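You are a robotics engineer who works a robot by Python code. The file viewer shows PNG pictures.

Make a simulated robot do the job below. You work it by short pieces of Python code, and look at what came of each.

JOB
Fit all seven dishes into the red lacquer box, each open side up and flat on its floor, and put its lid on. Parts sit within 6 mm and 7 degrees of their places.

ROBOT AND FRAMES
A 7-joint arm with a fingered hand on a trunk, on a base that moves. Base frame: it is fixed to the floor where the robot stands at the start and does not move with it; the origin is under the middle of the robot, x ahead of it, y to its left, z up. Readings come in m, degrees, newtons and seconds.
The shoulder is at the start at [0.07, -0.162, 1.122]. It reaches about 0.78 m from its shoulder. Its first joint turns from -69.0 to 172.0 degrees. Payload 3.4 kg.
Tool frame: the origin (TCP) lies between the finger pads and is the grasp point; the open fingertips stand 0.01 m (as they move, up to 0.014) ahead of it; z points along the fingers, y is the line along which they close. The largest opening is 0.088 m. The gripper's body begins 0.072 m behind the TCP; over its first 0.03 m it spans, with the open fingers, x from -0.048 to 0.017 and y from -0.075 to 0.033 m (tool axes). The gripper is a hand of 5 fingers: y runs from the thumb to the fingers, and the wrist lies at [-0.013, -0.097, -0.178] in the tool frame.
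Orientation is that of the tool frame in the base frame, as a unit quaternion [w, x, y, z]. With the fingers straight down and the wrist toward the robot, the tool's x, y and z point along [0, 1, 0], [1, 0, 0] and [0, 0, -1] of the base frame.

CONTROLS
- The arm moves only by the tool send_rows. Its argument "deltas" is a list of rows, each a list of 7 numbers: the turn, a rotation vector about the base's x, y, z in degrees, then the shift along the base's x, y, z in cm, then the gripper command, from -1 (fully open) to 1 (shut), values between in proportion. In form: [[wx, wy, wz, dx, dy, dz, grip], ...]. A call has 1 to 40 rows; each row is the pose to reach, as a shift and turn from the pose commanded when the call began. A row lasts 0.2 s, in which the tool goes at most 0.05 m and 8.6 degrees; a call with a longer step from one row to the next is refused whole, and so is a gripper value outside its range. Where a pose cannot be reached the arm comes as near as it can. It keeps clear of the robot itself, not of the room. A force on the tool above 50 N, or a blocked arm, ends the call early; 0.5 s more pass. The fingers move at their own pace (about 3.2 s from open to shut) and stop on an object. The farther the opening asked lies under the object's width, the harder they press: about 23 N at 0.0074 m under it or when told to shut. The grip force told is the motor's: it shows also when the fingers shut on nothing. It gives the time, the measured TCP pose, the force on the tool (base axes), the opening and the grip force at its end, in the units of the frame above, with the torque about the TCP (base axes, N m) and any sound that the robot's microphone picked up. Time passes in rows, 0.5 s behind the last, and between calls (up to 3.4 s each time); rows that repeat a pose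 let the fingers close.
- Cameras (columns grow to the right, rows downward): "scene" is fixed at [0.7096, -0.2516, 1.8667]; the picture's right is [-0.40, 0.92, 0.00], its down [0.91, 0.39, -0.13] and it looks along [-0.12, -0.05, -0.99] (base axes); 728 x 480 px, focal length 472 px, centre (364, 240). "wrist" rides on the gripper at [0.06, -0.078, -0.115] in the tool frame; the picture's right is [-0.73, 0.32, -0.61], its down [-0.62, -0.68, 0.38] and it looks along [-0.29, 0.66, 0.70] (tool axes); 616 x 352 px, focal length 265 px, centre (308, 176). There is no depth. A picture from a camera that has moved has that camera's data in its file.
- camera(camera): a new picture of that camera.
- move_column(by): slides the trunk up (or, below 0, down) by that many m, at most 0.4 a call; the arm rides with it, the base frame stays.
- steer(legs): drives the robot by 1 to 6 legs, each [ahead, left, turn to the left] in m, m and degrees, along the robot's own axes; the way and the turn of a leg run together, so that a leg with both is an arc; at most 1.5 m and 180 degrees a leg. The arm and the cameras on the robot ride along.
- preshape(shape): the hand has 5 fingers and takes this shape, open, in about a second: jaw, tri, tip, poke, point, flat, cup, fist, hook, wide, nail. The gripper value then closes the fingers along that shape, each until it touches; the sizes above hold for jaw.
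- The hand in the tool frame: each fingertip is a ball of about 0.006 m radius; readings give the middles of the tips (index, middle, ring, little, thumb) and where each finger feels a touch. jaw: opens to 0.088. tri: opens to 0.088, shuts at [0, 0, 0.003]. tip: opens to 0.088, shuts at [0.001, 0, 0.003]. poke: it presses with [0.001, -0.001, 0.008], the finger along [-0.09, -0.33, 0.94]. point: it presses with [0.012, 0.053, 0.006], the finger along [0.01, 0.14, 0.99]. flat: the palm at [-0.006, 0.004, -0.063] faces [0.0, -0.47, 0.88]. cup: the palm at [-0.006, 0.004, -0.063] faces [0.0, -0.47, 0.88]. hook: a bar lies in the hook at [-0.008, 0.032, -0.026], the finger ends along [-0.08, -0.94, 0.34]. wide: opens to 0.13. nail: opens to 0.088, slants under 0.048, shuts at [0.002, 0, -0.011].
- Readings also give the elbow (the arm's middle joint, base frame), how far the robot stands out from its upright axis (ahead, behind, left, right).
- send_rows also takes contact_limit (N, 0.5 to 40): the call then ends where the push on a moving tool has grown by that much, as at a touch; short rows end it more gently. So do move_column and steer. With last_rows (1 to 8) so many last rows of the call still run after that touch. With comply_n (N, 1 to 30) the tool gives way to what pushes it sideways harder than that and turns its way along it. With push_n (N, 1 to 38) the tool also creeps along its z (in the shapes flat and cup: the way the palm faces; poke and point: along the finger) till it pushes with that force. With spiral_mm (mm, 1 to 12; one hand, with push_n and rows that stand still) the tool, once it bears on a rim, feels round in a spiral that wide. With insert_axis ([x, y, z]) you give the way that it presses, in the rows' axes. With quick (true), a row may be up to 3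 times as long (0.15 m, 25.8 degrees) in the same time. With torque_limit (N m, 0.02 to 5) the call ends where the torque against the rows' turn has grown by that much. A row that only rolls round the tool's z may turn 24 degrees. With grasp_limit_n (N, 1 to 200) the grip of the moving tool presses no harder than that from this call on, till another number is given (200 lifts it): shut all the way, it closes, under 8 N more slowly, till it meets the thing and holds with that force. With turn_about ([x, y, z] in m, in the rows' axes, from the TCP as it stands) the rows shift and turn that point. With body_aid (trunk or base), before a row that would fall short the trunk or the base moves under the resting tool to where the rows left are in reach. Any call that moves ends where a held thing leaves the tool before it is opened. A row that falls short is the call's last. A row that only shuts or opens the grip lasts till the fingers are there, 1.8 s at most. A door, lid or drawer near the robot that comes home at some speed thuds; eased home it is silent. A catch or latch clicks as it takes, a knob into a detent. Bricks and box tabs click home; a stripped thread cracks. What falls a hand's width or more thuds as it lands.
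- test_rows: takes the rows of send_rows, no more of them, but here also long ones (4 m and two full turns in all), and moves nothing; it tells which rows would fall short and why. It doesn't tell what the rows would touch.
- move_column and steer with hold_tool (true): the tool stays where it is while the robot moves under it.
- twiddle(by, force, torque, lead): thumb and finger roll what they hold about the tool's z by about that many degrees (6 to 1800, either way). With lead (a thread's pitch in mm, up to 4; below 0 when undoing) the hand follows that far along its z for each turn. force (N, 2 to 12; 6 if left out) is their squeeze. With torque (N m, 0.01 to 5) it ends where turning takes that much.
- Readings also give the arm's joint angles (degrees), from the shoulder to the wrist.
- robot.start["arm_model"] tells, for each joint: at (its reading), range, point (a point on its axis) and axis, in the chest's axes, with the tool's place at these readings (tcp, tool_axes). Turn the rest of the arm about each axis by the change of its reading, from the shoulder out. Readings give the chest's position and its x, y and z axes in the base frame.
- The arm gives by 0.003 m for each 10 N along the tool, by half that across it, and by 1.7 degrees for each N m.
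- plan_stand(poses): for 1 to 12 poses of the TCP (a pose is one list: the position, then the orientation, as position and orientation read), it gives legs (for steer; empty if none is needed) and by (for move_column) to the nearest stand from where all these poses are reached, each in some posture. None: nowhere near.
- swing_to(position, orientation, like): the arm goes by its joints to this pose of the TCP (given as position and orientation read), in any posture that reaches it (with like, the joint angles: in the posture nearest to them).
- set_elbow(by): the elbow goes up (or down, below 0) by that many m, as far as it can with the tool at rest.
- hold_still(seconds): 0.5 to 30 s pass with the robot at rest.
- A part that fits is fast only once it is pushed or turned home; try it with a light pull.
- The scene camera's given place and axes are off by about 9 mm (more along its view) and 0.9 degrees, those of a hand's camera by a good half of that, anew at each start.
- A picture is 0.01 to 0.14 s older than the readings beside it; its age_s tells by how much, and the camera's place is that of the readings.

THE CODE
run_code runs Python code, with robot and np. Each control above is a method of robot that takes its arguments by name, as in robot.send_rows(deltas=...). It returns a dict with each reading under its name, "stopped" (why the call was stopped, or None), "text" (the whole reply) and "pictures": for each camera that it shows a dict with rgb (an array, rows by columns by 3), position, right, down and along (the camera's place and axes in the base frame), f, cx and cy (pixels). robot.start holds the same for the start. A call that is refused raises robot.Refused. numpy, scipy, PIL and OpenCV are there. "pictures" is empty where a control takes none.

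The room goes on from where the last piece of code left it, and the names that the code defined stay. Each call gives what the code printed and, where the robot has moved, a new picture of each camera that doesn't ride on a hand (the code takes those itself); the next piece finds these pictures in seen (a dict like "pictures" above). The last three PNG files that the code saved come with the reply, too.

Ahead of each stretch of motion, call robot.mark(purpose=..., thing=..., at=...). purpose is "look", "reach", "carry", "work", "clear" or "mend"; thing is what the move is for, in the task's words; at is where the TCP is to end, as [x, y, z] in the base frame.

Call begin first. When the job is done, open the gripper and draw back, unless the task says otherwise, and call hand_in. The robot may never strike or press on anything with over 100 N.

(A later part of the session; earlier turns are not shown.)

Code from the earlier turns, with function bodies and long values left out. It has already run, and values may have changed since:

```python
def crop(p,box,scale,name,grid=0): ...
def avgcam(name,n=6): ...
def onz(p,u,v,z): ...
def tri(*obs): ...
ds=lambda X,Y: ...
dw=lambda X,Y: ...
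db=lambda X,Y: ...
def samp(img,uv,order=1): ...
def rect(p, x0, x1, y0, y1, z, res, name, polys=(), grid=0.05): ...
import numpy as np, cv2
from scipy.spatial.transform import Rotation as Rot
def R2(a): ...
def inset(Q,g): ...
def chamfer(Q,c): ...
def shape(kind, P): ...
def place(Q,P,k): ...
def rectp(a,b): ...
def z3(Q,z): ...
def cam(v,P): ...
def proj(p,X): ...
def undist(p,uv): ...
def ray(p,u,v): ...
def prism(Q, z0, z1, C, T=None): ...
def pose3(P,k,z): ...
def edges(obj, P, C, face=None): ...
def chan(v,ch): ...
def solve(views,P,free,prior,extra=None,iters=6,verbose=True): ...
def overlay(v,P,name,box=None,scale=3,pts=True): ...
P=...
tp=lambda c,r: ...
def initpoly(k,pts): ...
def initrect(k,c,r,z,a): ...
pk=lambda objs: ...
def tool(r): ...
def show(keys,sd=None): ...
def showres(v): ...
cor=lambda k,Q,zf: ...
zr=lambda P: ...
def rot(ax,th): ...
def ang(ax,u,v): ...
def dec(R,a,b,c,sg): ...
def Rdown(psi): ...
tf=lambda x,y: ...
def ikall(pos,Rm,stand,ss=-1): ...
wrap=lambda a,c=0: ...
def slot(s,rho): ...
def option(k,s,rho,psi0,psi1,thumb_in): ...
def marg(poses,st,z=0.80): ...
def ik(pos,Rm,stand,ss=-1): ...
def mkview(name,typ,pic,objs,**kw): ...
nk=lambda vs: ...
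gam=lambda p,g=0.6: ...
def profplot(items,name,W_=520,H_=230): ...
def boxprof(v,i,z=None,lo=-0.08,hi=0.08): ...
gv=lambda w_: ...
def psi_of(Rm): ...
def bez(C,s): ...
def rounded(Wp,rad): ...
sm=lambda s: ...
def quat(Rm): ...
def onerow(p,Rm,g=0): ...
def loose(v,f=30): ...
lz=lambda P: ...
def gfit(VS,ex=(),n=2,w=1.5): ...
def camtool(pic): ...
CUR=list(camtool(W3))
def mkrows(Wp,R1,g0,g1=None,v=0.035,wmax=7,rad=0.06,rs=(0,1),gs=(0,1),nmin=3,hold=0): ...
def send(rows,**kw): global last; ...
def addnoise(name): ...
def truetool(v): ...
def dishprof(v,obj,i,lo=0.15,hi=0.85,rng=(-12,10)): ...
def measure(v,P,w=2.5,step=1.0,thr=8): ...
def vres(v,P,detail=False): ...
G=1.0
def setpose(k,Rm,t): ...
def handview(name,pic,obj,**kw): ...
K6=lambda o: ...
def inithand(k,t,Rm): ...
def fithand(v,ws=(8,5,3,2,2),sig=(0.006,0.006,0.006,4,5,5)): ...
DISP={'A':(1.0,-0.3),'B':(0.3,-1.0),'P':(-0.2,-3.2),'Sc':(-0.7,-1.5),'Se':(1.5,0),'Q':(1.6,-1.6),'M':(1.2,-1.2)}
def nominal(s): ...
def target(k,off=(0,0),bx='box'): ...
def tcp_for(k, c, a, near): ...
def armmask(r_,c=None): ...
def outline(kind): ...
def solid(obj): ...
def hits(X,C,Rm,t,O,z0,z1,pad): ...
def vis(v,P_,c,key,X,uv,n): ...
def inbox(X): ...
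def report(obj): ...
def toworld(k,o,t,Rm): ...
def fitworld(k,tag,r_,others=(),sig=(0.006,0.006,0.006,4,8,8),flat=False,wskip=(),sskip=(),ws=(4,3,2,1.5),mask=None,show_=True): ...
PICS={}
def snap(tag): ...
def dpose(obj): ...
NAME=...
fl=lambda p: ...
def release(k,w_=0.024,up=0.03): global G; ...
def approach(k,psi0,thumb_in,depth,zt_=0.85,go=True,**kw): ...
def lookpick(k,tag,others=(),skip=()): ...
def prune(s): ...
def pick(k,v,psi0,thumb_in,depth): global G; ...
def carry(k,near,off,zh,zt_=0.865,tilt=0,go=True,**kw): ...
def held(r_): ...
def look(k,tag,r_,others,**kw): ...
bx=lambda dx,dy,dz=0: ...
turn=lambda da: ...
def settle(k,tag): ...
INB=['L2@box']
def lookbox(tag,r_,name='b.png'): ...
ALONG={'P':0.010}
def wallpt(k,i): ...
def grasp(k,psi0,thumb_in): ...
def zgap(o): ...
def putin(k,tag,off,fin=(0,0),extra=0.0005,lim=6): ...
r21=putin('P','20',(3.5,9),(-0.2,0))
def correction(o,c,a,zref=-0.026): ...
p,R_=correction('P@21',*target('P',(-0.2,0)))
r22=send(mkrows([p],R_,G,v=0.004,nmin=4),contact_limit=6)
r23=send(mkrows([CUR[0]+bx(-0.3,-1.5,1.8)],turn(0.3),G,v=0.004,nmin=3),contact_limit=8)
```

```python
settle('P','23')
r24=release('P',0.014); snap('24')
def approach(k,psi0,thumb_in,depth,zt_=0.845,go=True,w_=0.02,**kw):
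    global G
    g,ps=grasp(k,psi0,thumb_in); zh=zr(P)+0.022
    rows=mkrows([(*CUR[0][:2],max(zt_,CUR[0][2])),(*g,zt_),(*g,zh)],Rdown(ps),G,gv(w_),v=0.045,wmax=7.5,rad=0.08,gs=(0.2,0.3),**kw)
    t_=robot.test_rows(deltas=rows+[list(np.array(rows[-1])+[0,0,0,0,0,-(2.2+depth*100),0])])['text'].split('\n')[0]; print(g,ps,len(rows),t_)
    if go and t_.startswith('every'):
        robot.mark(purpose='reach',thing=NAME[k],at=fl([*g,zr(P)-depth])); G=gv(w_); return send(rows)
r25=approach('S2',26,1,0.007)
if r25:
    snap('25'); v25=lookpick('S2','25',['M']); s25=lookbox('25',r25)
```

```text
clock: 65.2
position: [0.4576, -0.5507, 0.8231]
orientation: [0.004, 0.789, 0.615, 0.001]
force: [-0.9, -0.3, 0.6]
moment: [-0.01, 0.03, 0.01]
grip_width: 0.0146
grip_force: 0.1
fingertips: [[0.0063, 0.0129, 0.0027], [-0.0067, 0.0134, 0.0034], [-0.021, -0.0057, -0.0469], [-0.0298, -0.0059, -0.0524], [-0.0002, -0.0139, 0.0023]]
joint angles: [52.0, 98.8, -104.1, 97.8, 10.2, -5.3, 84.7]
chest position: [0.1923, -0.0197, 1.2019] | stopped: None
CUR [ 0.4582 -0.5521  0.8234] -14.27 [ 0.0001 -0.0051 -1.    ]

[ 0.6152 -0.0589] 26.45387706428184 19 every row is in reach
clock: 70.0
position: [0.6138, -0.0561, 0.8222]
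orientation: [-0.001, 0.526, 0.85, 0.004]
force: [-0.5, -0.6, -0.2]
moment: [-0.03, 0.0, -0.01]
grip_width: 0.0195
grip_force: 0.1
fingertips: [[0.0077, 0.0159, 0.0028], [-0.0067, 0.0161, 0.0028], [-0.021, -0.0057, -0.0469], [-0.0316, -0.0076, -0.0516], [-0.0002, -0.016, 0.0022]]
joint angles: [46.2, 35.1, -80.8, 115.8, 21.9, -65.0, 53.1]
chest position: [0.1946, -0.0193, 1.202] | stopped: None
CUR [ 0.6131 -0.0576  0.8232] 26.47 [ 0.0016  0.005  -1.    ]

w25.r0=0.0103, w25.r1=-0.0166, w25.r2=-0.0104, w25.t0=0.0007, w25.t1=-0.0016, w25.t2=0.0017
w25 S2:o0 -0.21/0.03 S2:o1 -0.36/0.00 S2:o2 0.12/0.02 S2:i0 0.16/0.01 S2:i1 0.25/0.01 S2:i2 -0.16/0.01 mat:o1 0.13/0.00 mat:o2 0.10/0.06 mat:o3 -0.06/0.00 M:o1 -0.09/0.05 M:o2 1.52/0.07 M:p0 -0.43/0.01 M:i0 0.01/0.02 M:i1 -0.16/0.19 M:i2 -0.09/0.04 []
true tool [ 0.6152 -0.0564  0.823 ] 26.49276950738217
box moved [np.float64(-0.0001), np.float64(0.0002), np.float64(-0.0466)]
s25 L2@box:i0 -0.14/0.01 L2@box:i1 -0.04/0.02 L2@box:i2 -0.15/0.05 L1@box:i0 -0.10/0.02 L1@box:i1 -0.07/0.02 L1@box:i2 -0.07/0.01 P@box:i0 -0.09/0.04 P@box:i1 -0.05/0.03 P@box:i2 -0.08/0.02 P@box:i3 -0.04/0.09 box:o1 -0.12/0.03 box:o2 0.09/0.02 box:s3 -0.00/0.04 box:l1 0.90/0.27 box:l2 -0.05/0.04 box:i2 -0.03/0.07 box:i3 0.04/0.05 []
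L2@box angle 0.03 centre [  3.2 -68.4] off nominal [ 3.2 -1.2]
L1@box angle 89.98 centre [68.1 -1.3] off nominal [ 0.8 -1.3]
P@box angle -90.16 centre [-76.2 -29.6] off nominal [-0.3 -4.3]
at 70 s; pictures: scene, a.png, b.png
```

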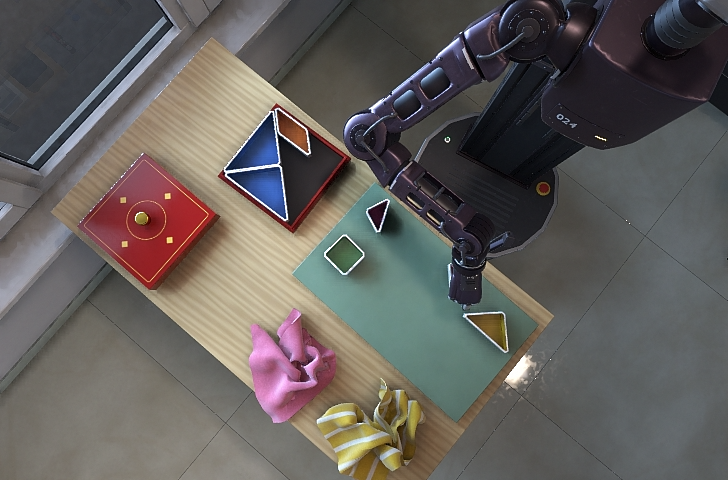

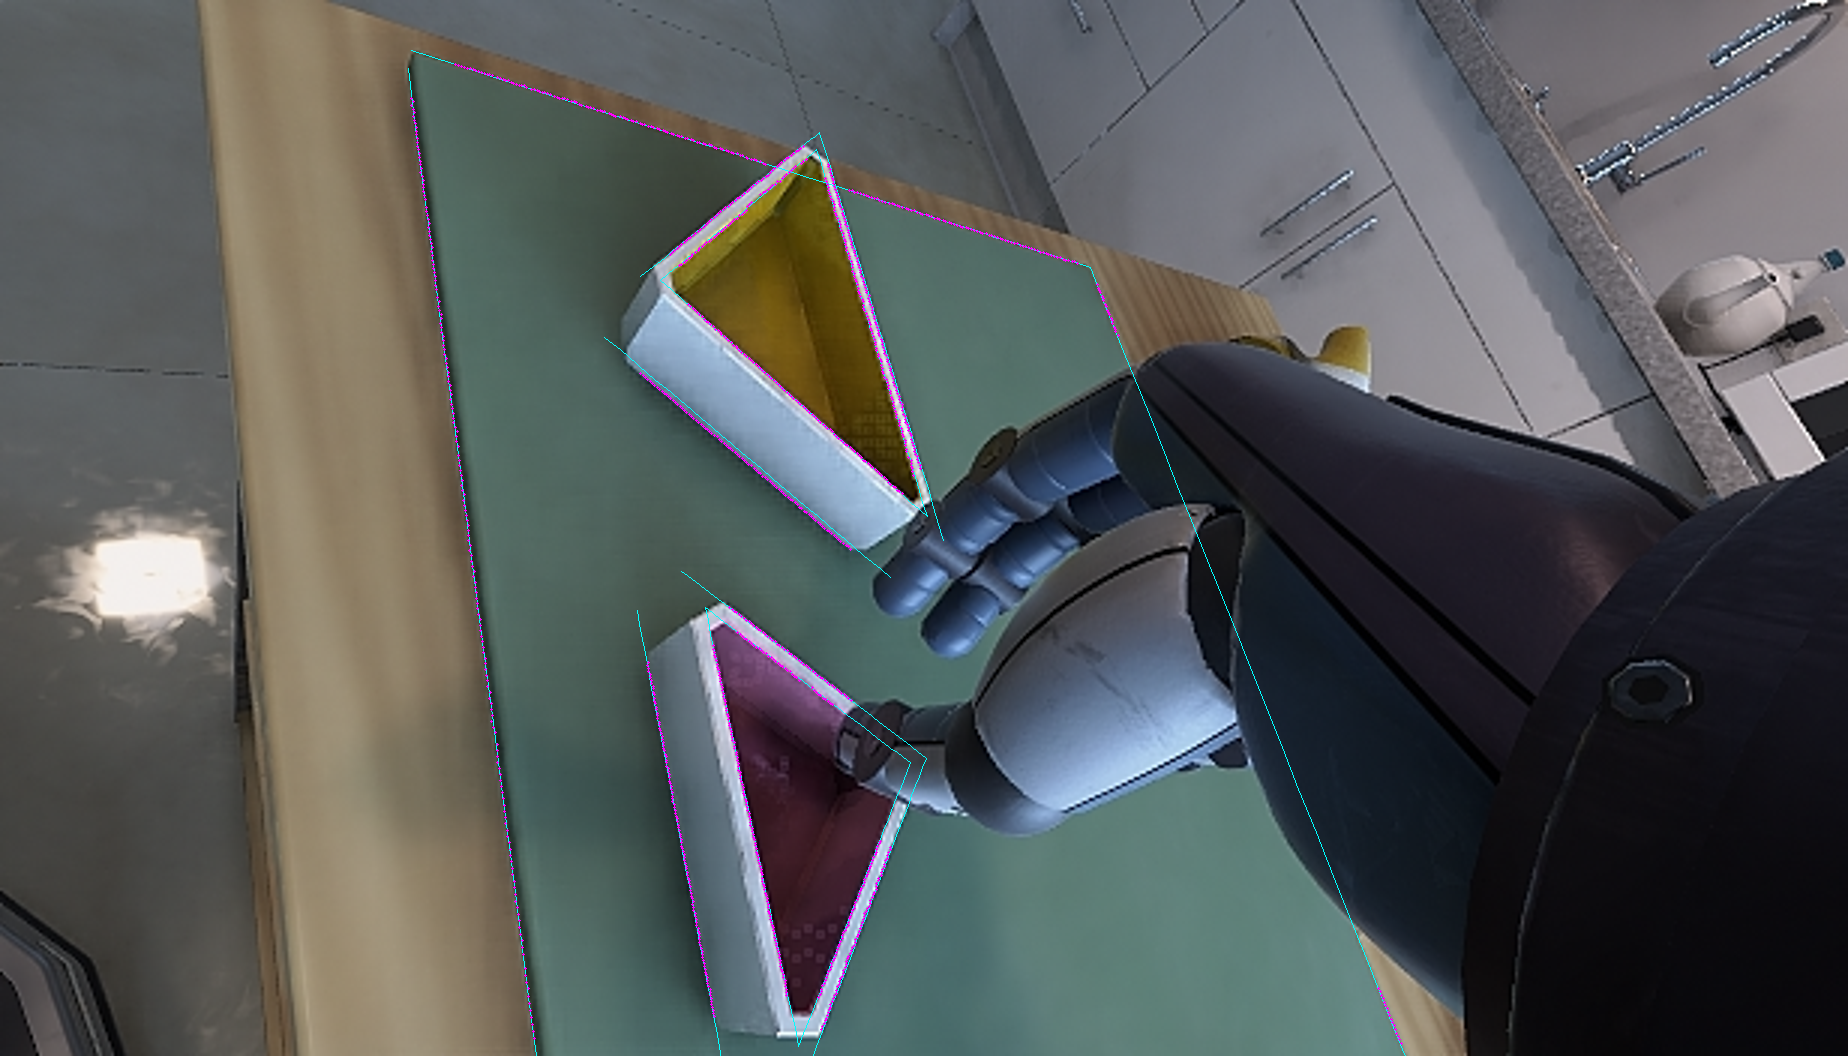

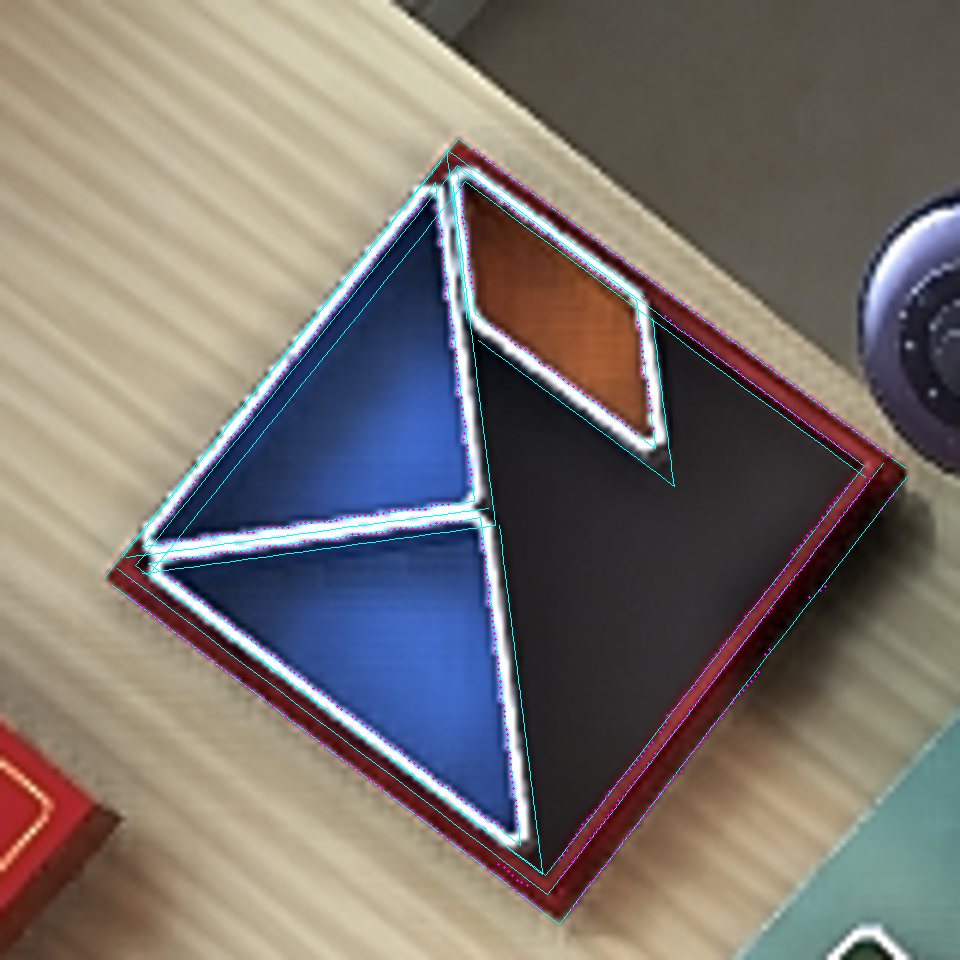

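```python
DISP['Sc']=(-1.0,-2.0); ALONG['S2']=0.002
r26=pick('S2',v25,26,1,0.006); snap('26')
h26=handview('h26',PICS['26'][0],'S2@h'); fithand(h26,ws=(10,8,5,3,2,2),sig=(0.004,0.004,0.004,3,1,1))
if held(r26):
    r27=carry('S2',31,(2.5,3.5),0.833,zt_=0.85)
    if r27: snap('27'); v27,s27=look('S2','27',r27,INB)
```

```text
clock: 72.9
position: [0.6125, -0.0569, 0.7941]
orientation: [-0.004, 0.525, 0.851, 0.001]
force: [0.2, -0.6, -0.8]
moment: [0.02, -0.01, -0.01]
grip_width: 0.0
grip_force: 23.0
fingertips: [[0.0067, 0.005, 0.0043], [-0.008, 0.0039, 0.004], [-0.0207, -0.0054, -0.0508], [-0.0298, -0.0068, -0.056], [-0.0001, -0.0055, 0.002]]
touch: [[0.007, 0.0022, 0.0026], [-0.0053, 0.0002, 0.0037], -, -, [-0.0006, -0.0021, 0.0011]]
joint angles: [43.4, 34.1, -81.6, 111.4, 19.5, -61.2, 52.6]
chest position: [0.1947, -0.0193, 1.202] | stopped: None
CUR [ 0.6127 -0.0575  0.7942] 26.53 [-0.0057  0.0045 -1.    ]

S2@h.x=-0.0232(0.0004), S2@h.y=-0.0008(0.0004), S2@h.z=0.0092(0.0006), S2@h.a=-137.4349(0.4811), S2@h.rx=0.2895(0.5683), S2@h.ry=1.8220(0.6884)
h26 S2@h:o0 0.25/0.13 S2@h:o1 -0.37/0.04 S2@h:o2 -0.70/0.00 S2@h:i0 -0.23/0.15 S2@h:i1 0.39/0.03 S2@h:i2 0.65/0.00 []
[ 0.4996 -0.5217] 33.50756909627074 20 every row is in reach
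clock: 77.4
position: [0.5007, -0.5239, 0.8296]
orientation: [0.004, 0.473, 0.881, -0.001]
force: [0.3, 0.0, -0.9]
moment: [0.03, -0.02, -0.01]
grip_width: 0.0
grip_force: 23.3
fingertips: [[0.0075, 0.0046, 0.0022], [-0.0063, 0.0038, 0.0032], [-0.0203, -0.0051, -0.0545], [-0.0312, -0.0047, -0.0593], [-0.0001, -0.0055, 0.002]]
touch: [[0.0082, 0.001, 0.0026], [-0.0054, 0.001, 0.0034], -, -, [0.0004, -0.0014, 0.0021]]
joint angles: [44.5, 89.5, -87.1, 79.4, 153.0, -35.7, -93.8]
chest position: [0.195, -0.0214, 1.2023] | stopped: None
CUR [ 0.501  -0.5241  0.8313] 33.47 [ 0.0037 -0.0056 -1.    ]

S2@h.x=-0.0231(0.0004), S2@h.y=-0.0016(0.0004), S2@h.z=0.0088(0.0006), S2@h.a=-134.9629(0.6515), S2@h.rx=0.1910(0.7280), S2@h.ry=4.2276(0.8522)
h27 S2@h:o0 0.20/0.01 S2@h:o1 -0.51/0.07 S2@h:o2 0.23/0.02 S2@h:i0 -0.28/0.02 S2@h:i1 0.50/0.02 S2@h:i2 -0.32/0.03 []
S2@27.x=0.4823(0.0003), S2@27.y=-0.5367(0.0003), S2@27.z=0.8409(0.0004), S2@27.a=-102.2219(0.4049), S2@27.rx=-3.5533(0.6456), S2@27.ry=3.7525(0.3858), w27.r0=-0.0860(0.0463), w27.r1=0.0525(0.0442), w27.r2=0.0100(0.0261), w27.t0=-0.0004(0.0002), w27.t1=-0.0015(0.0002), w27.t2=-0.0008(0.0002)
w27 S2@27:o0 0.19/0.05 S2@27:o1 -0.41/0.06 S2@27:o2 0.26/0.01 S2@27:i0 -0.21/0.04 S2@27:i1 0.67/0.04 S2@27:i2 -0.38/0.02 box:o3 0.30/0.01 box:t2 -0.10/0.04 box:l3 -0.33/0.03 L2@box:o1 1.23/0.04 L2@box:o2 -0.05/0.00 L2@box:i1 -0.61/0.02 L1@box:p0 -0.29/0.00 L1@box:i0 0.11/0.03 L1@box:i2 -0.02/0.05 P@box:o2 -0.01/0.01 P@box:i0 -0.02/0.32 P@box:i2 0.83/0.06 P@box:i3 0.56/0.01 mat:o0 0.03/0.01 mat:o1 0.06/0.03 mat:o3 0.12/0.03 []
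s27 S2@27:o0 0.76/0.08 S2@27:i0 -0.08/0.03 S2@27:i2 0.12/0.04 []
S2@27 angle in box -88.29 centre [-29.8   0.7] target [-34.5  -2. ]
[[-40.8  42.1  75.4 -42.   40.1  49.7]
 [-47.1  39.2  76.  -48.4  37.3  50.2]
 [-44.7 -38.7  81.8 -45.9 -40.7  56.1]
 [-38.1 -41.2  81.6 -39.4 -43.2  55.9]
 [ -1.1  -2.   76.9  -2.4  -3.9  51.1]
 [ -1.3   5.   76.3  -2.6   3.   50.6]]
at 77 s; pictures: scene, a.png, b.png
```

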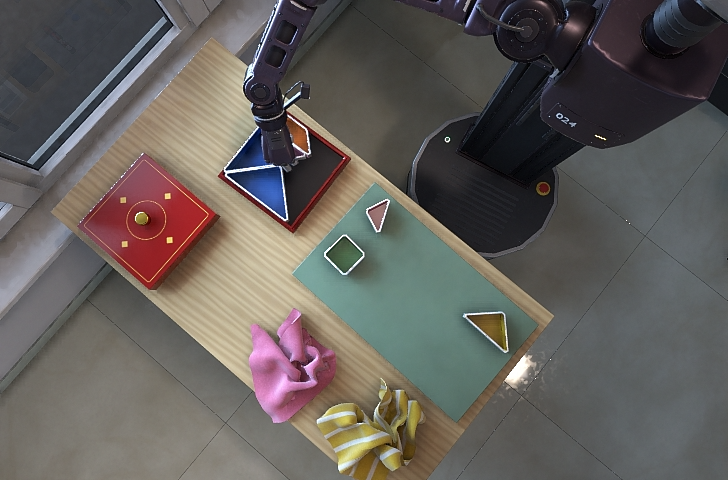

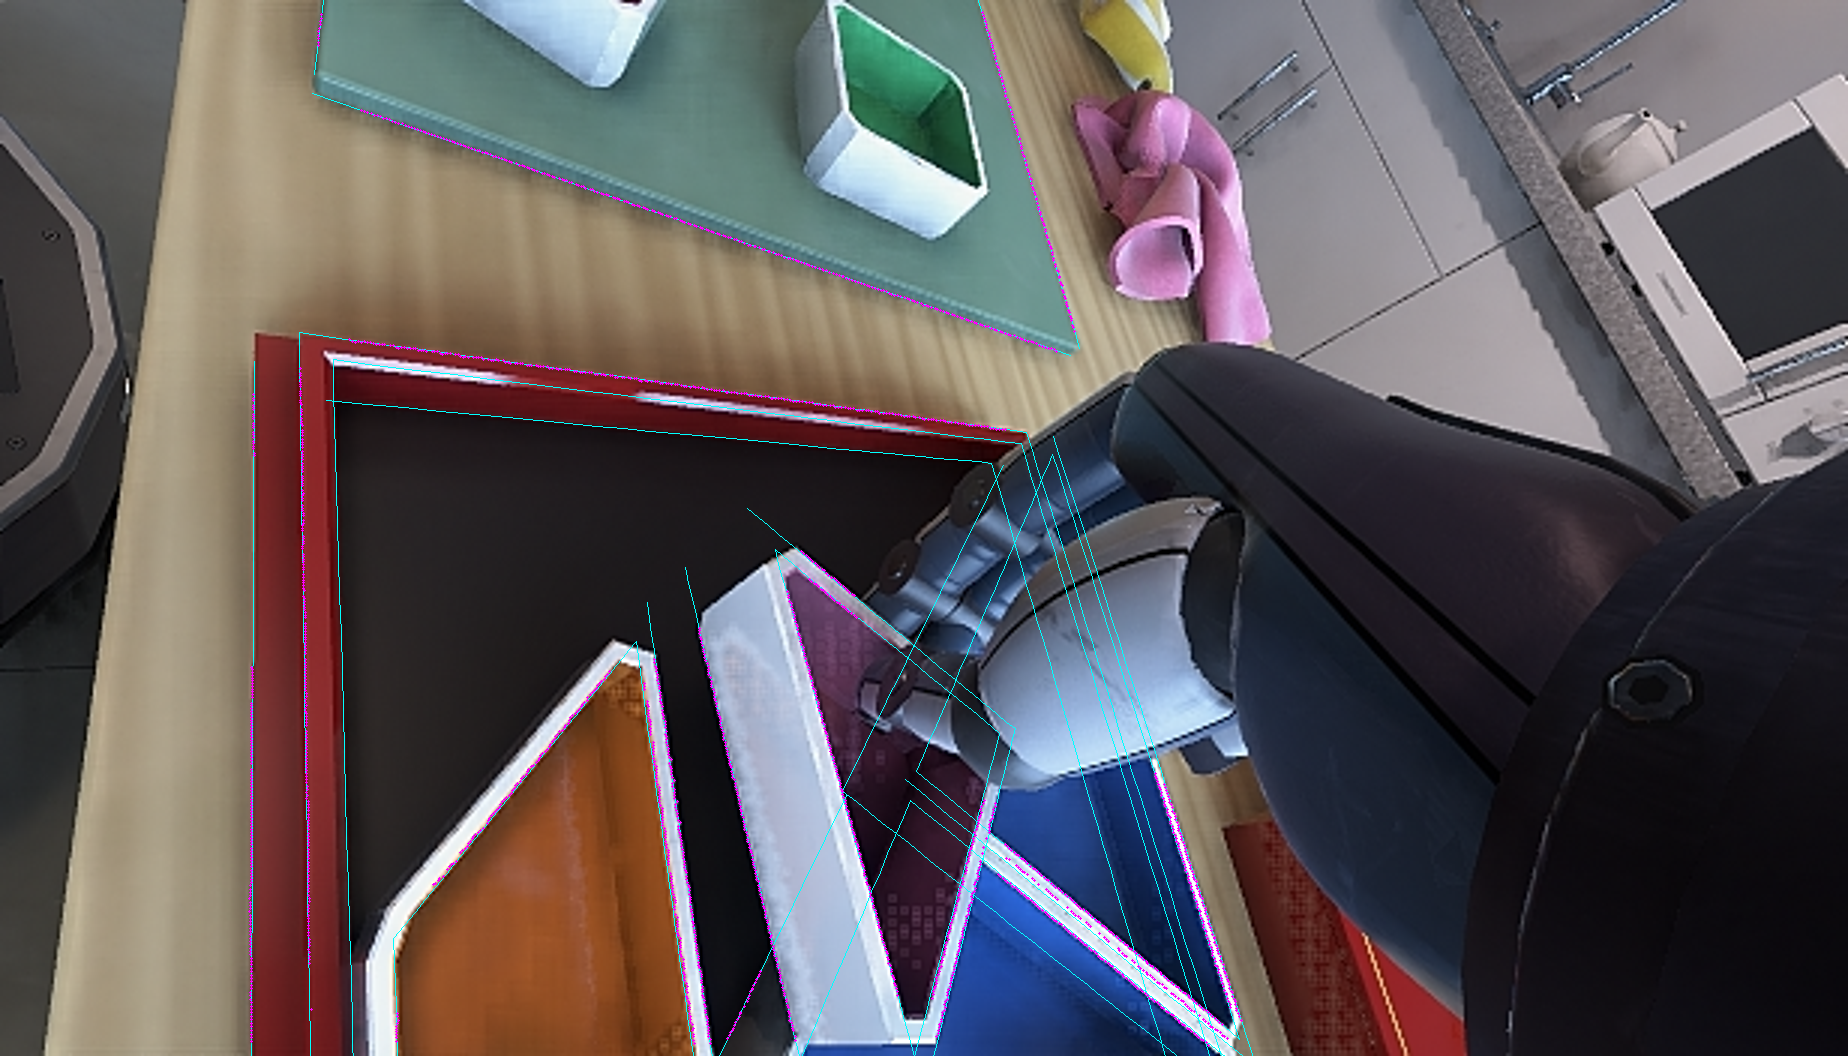

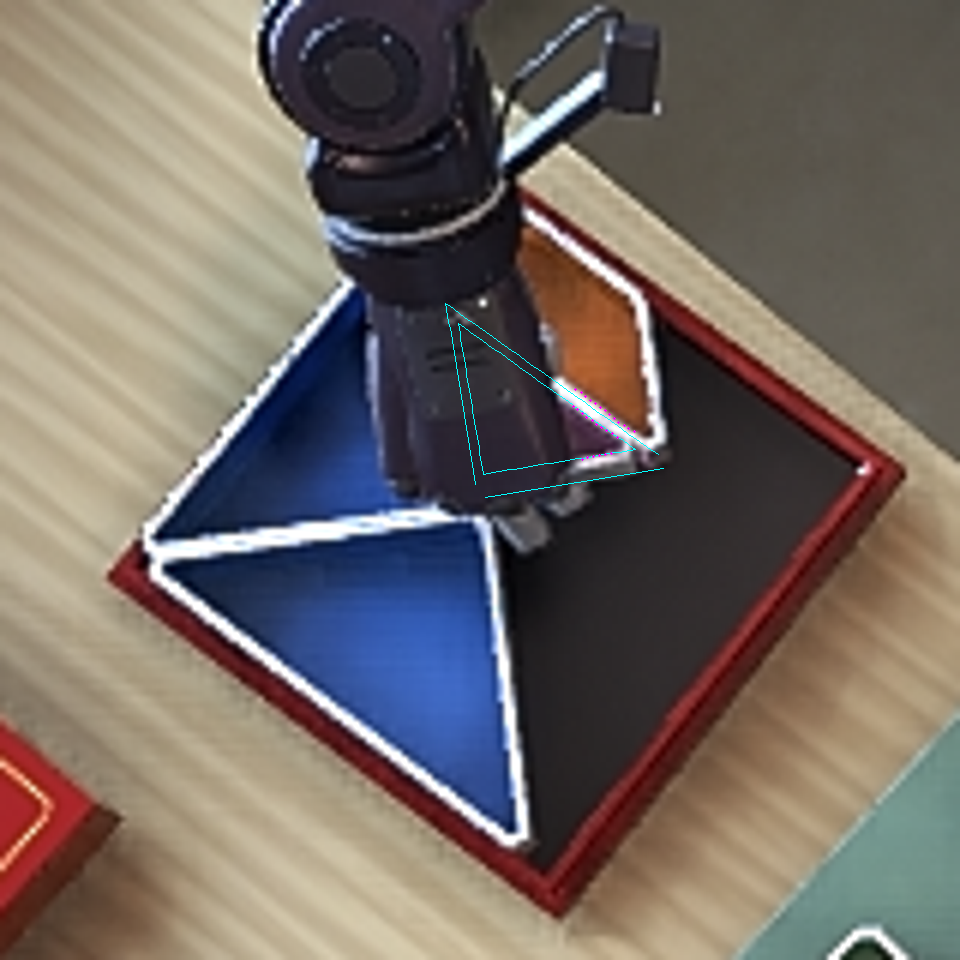

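```python
def corr3(o,c,a,h=0,v=None,level=1.0):
    sym={'Q':90,'P':180}.get(o.split('@')[0],360); da=(a-P[o+'.a']+sym/2)%sym-sym/2
    Rd,td=dpose(o); t=truetool(v)[0] if v else CUR[0]
    dR=Rot.from_rotvec([0,0,np.radians(da)]).as_matrix()@Rot.from_rotvec(-level*np.radians([P[o+'.rx'],P[o+'.ry'],0])).as_matrix()
    p=np.r_[c,P['zt']+P['fl2']+P['H']+h]+dR@(t-td)
    return CUR[0]+(p-t),dR@CUR[1]
def putin(k,tag,v,off,fin=(0,0),h=0.0,lim=6,level=1.0):
    o=k+'@'+tag; p,R_=corr3(o,*target(k,off),h,v,level); p2,_=corr3(o,*target(k,fin),h,v,level); dz=CUR[0][2]-p[2]; print('move mm',((p-CUR[0])*1000).round(1),((p2-CUR[0])*1000).round(1))
    z=np.array([0,0,1.]); Wp=[p+z*(dz-min(0.007,dz/4)),p+z*0.004,p2+z*0.0015,p2]
    rows=mkrows(Wp,R_,G,v=0.006,rs=(0,0.2),rad=0.003)
    t_=robot.test_rows(deltas=rows)['text'].split('\n')[0]; print(t_)
    if t_.startswith('every'): return send(rows,contact_limit=lim)
r28=putin('S2','27',v27,(2.5,3),level=0.85); snap('28'); v28,s28=look('S2','28',r28,INB)
```

```text
move mm [ -1.2   0.7 -39.2] [ -4.4  -1.7 -39.2]
every row is in reach
clock: 82.1
position: [0.4942, -0.5253, 0.7929]
orientation: [0.014, 0.484, 0.874, 0.033]
force: [0.4, 0.3, 1.4]
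moment: [-0.01, 0.0, 0.0]
grip_width: 0.0
grip_force: 23.1
fingertips: [[0.0061, 0.0035, 0.0031], [-0.0068, 0.0043, 0.0024], [-0.0203, -0.0034, -0.0549], [-0.0319, -0.005, -0.061], [-0.0001, -0.0055, 0.002]]
touch: [[0.007, 0.0009, 0.0036], [-0.0071, 0.0008, 0.0027], -, -, [0.0001, -0.0016, 0.0015]]
joint angles: [-21.1, 70.0, -1.8, 71.0, 126.5, -47.8, -85.3]
chest position: [0.1948, -0.0213, 1.2018] | stopped: None
CUR [ 0.4962 -0.5263  0.7946] 31.88 [ 0.0564  0.0439 -0.9974]

S2@h.x=-0.0238(0.0005), S2@h.y=-0.0017(0.0005), S2@h.z=0.0093(0.0006), S2@h.a=-134.0611(0.9587), S2@h.rx=1.4836(0.9865), S2@h.ry=1.2136(1.2073)
h28 S2@h:o0 0.55/0.30 S2@h:o1 -0.36/0.07 S2@h:o2 0.10/0.09 S2@h:i0 -0.79/0.01 S2@h:i1 0.47/0.07 S2@h:i2 -0.22/0.10 []
S2@28.x=0.4774(0.0003), S2@28.y=-0.5389(0.0003), S2@28.z=0.7997(0.0004), S2@28.a=-104.4739(0.4921), S2@28.rx=0.0258(0.6496), S2@28.ry=0.1016(0.5376), w28.r0=0.0371(0.0554), w28.r1=-0.0891(0.0474), w28.r2=-0.0324(0.0293), w28.t0=-0.0015(0.0002), w28.t1=-0.0006(0.0002), w28.t2=0.0001(0.0002)
w28 S2@28:o1 -0.30/0.01 S2@28:o2 0.36/0.01 S2@28:i0 0.31/0.00 S2@28:i1 0.65/0.04 S2@28:i2 -0.25/0.01 box:o3 -1.19/0.09 box:t2 -0.02/0.01 box:l3 0.36/0.10 L2@box:o1 0.96/0.02 L2@box:i1 -1.03/0.02 L2@box:i2 -0.07/0.02 L1@box:i2 0.23/0.06 P@box:i0 1.12/0.05 P@box:i2 0.75/0.10 P@box:i3 0.60/0.03 mat:o0 0.06/0.02 mat:o1 0.04/0.02 []
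s28 S2@28:o0 -0.13/0.00 S2@28:i0 0.14/0.01 S2@28:i2 0.08/0.00 []
S2@28 angle in box -90.55 centre [-34.   -2.7] target [-34.5  -2. ]
[[-43.2  39.2  36.9 -43.3  39.2  11.1]
 [-49.7  36.6  36.9 -49.8  36.6  11.1]
 [-50.5 -41.6  36.9 -50.5 -41.6  11.1]
 [-44.  -44.4  36.9 -44.1 -44.4  11.1]
 [ -5.4  -6.4  36.8  -5.4  -6.4  11. ]
 [ -5.3   0.6  36.8  -5.3   0.6  11. ]]
at 82 s; pictures: scene, a.png, b.png
```

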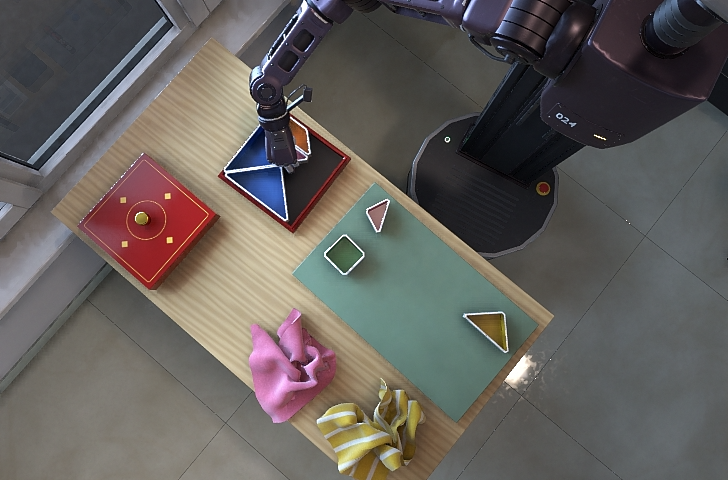

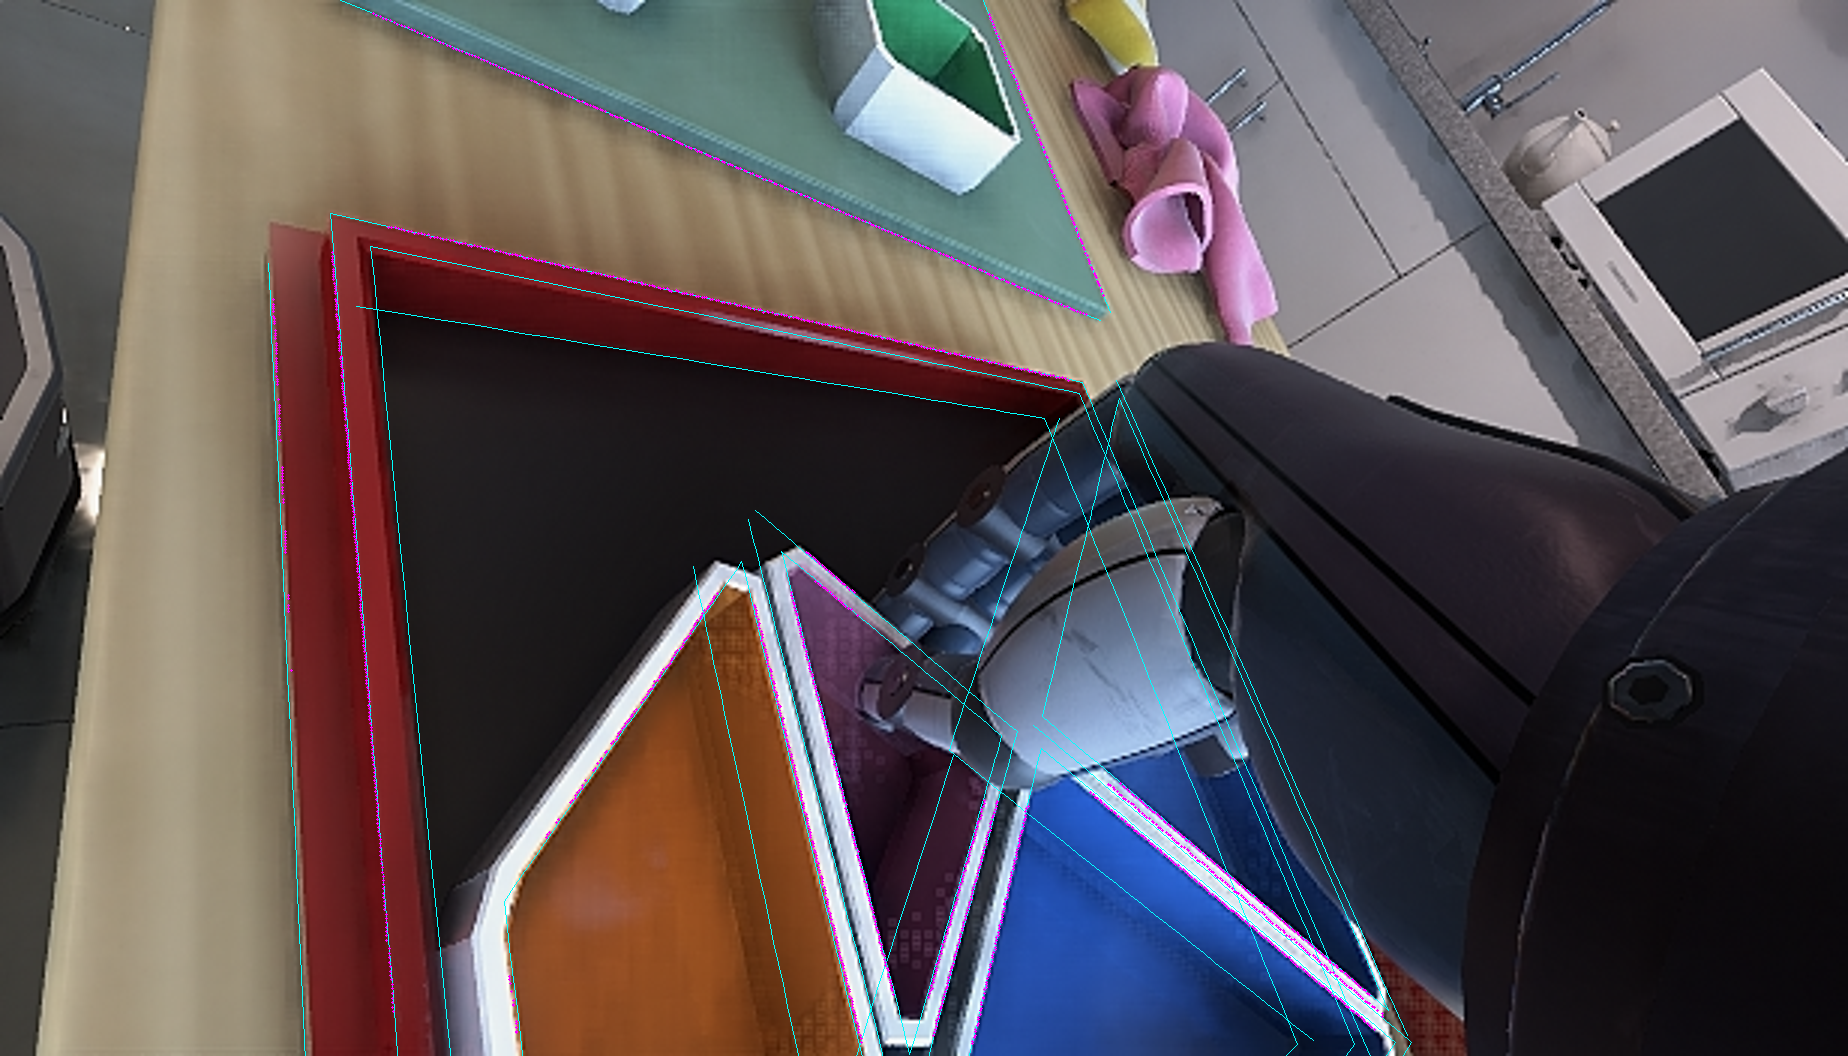

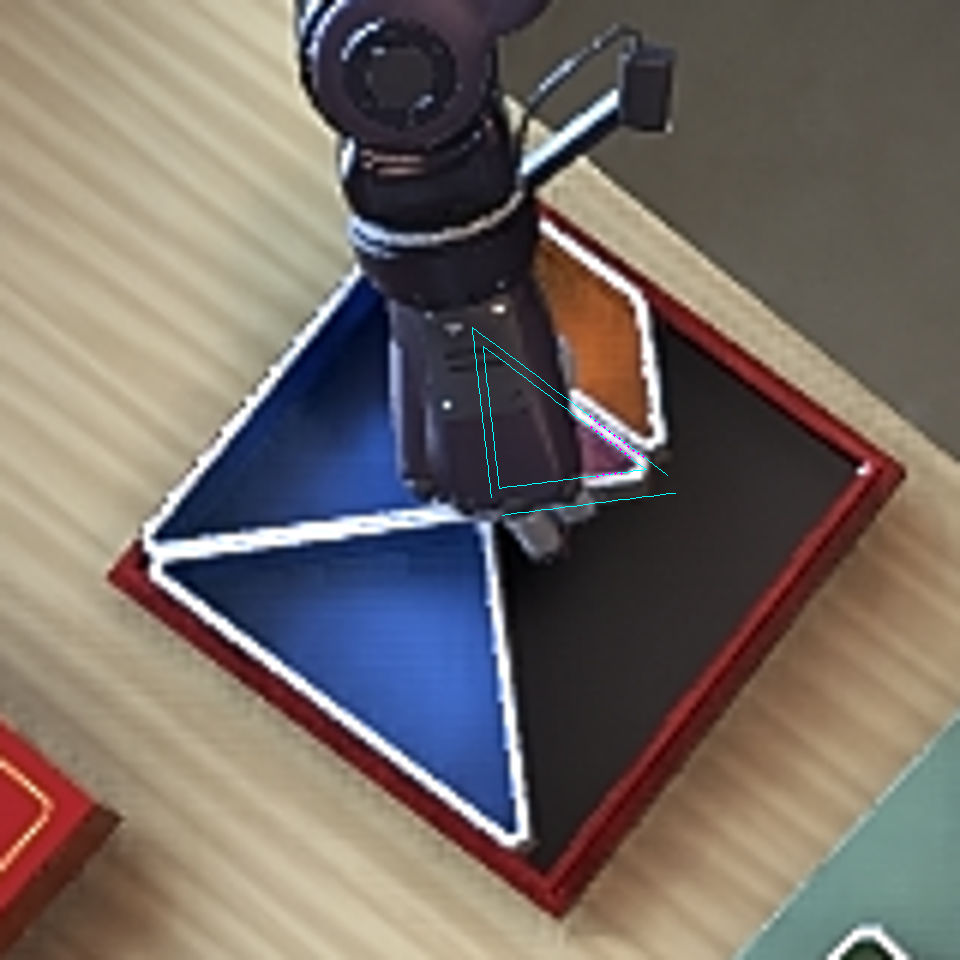

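```python
settle('S2','28')
r29=release('S2',0.017); snap('29')
r30=approach('S1',51,0,0.006,w_=0.017)
if r30:
    snap('30'); v30=lookpick('S1','30',['M']); s30=lookbox('30',r30)
```

```text
clock: 84.0
position: [0.4962, -0.5238, 0.8233]
orientation: [0.018, 0.485, 0.874, 0.037]
force: [0.7, 1.1, 0.5]
moment: [0.01, 0.0, 0.02]
grip_width: 0.018
grip_force: 0.0
fingertips: [[0.0074, 0.0139, 0.0039], [-0.0074, 0.0139, 0.003], [-0.0205, -0.0063, -0.0471], [-0.0317, -0.0071, -0.0508], [0.0001, -0.0156, 0.0015]]
joint angles: [-31.0, 73.8, 6.9, 76.1, 129.2, -46.7, -83.0]
chest position: [0.1948, -0.0213, 1.2018] | stopped: None
CUR [ 0.497  -0.5257  0.823 ] 31.82 [ 0.0641  0.0481 -0.9968]

[ 0.5191 -0.3116] 50.75957061221263 8 every row is in reach
clock: 86.6
position: [0.5169, -0.3105, 0.8218]
orientation: [0.0, 0.336, 0.942, 0.002]
force: [0.1, -0.3, 0.9]
moment: [0.01, 0.02, 0.01]
grip_width: 0.0178
grip_force: 0.1
fingertips: [[0.0074, 0.0139, 0.0039], [-0.0074, 0.0139, 0.003], [-0.0205, -0.0063, -0.0471], [-0.0317, -0.0071, -0.0508], [0.0001, -0.0156, 0.0015]]
joint angles: [-11.1, 70.0, -16.7, 114.0, 82.6, -42.5, -39.1]
chest position: [0.1949, -0.0209, 1.2018] | stopped: None
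CUR [ 0.5177 -0.312   0.8214] 50.65 [-0.0004 -0.0009 -1.    ]

w30.r0=0.0895, w30.r1=-0.0965, w30.r2=0.0126, w30.t0=0.0004, w30.t1=-0.0025, w30.t2=0.0006
w30 S1:o0 0.12/0.05 S1:o1 0.29/0.02 S1:i0 0.13/0.27 S1:i1 0.25/0.01 mat:o0 -0.20/0.02 mat:o1 0.14/0.02 mat:o2 -0.19/0.03 mat:o3 -0.13/0.03 M:o0 -0.10/0.06 M:i0 -0.03/0.03 M:i2 -0.20/0.08 []
true tool [ 0.5181 -0.3094  0.8222] 50.73521250497763
box moved [np.float64(-0.0001), np.float64(-0.0002), np.float64(0.0337)]
s30 L2@box:i0 -0.14/0.01 L2@box:i1 -0.09/0.02 L2@box:i2 -0.09/0.07 L1@box:i0 -0.10/0.02 L1@box:i1 -0.07/0.03 L1@box:i2 -0.07/0.01 P@box:i0 -0.09/0.04 P@box:i1 -0.02/0.02 P@box:i2 -0.08/0.02 P@box:i3 -0.01/0.02 S2@box:i0 -0.01/0.00 S2@box:i1 -0.00/0.01 S2@box:i2 -0.01/0.01 box:o1 -0.10/0.01 box:o2 -0.15/0.33 box:s0 -0.06/0.02 box:s3 -0.04/0.00 box:l1 0.86/0.36 box:l2 0.04/0.05 box:i2 0.02/0.03 box:i3 0.11/0.01 []
L2@box angle -0.01 centre [  3.4 -68.2] off nominal [ 3.4 -1. ]
L1@box angle 89.95 centre [68.1 -1.2] off nominal [ 0.9 -1.2]
P@box angle -90.2 centre [-76.1 -29.3] off nominal [-0.2 -4. ]
S2@box angle -90.85 centre [-34.   -2.7] off nominal [-0.4 -2.7]
at 87 s; pictures: scene, a.png, b.png
```

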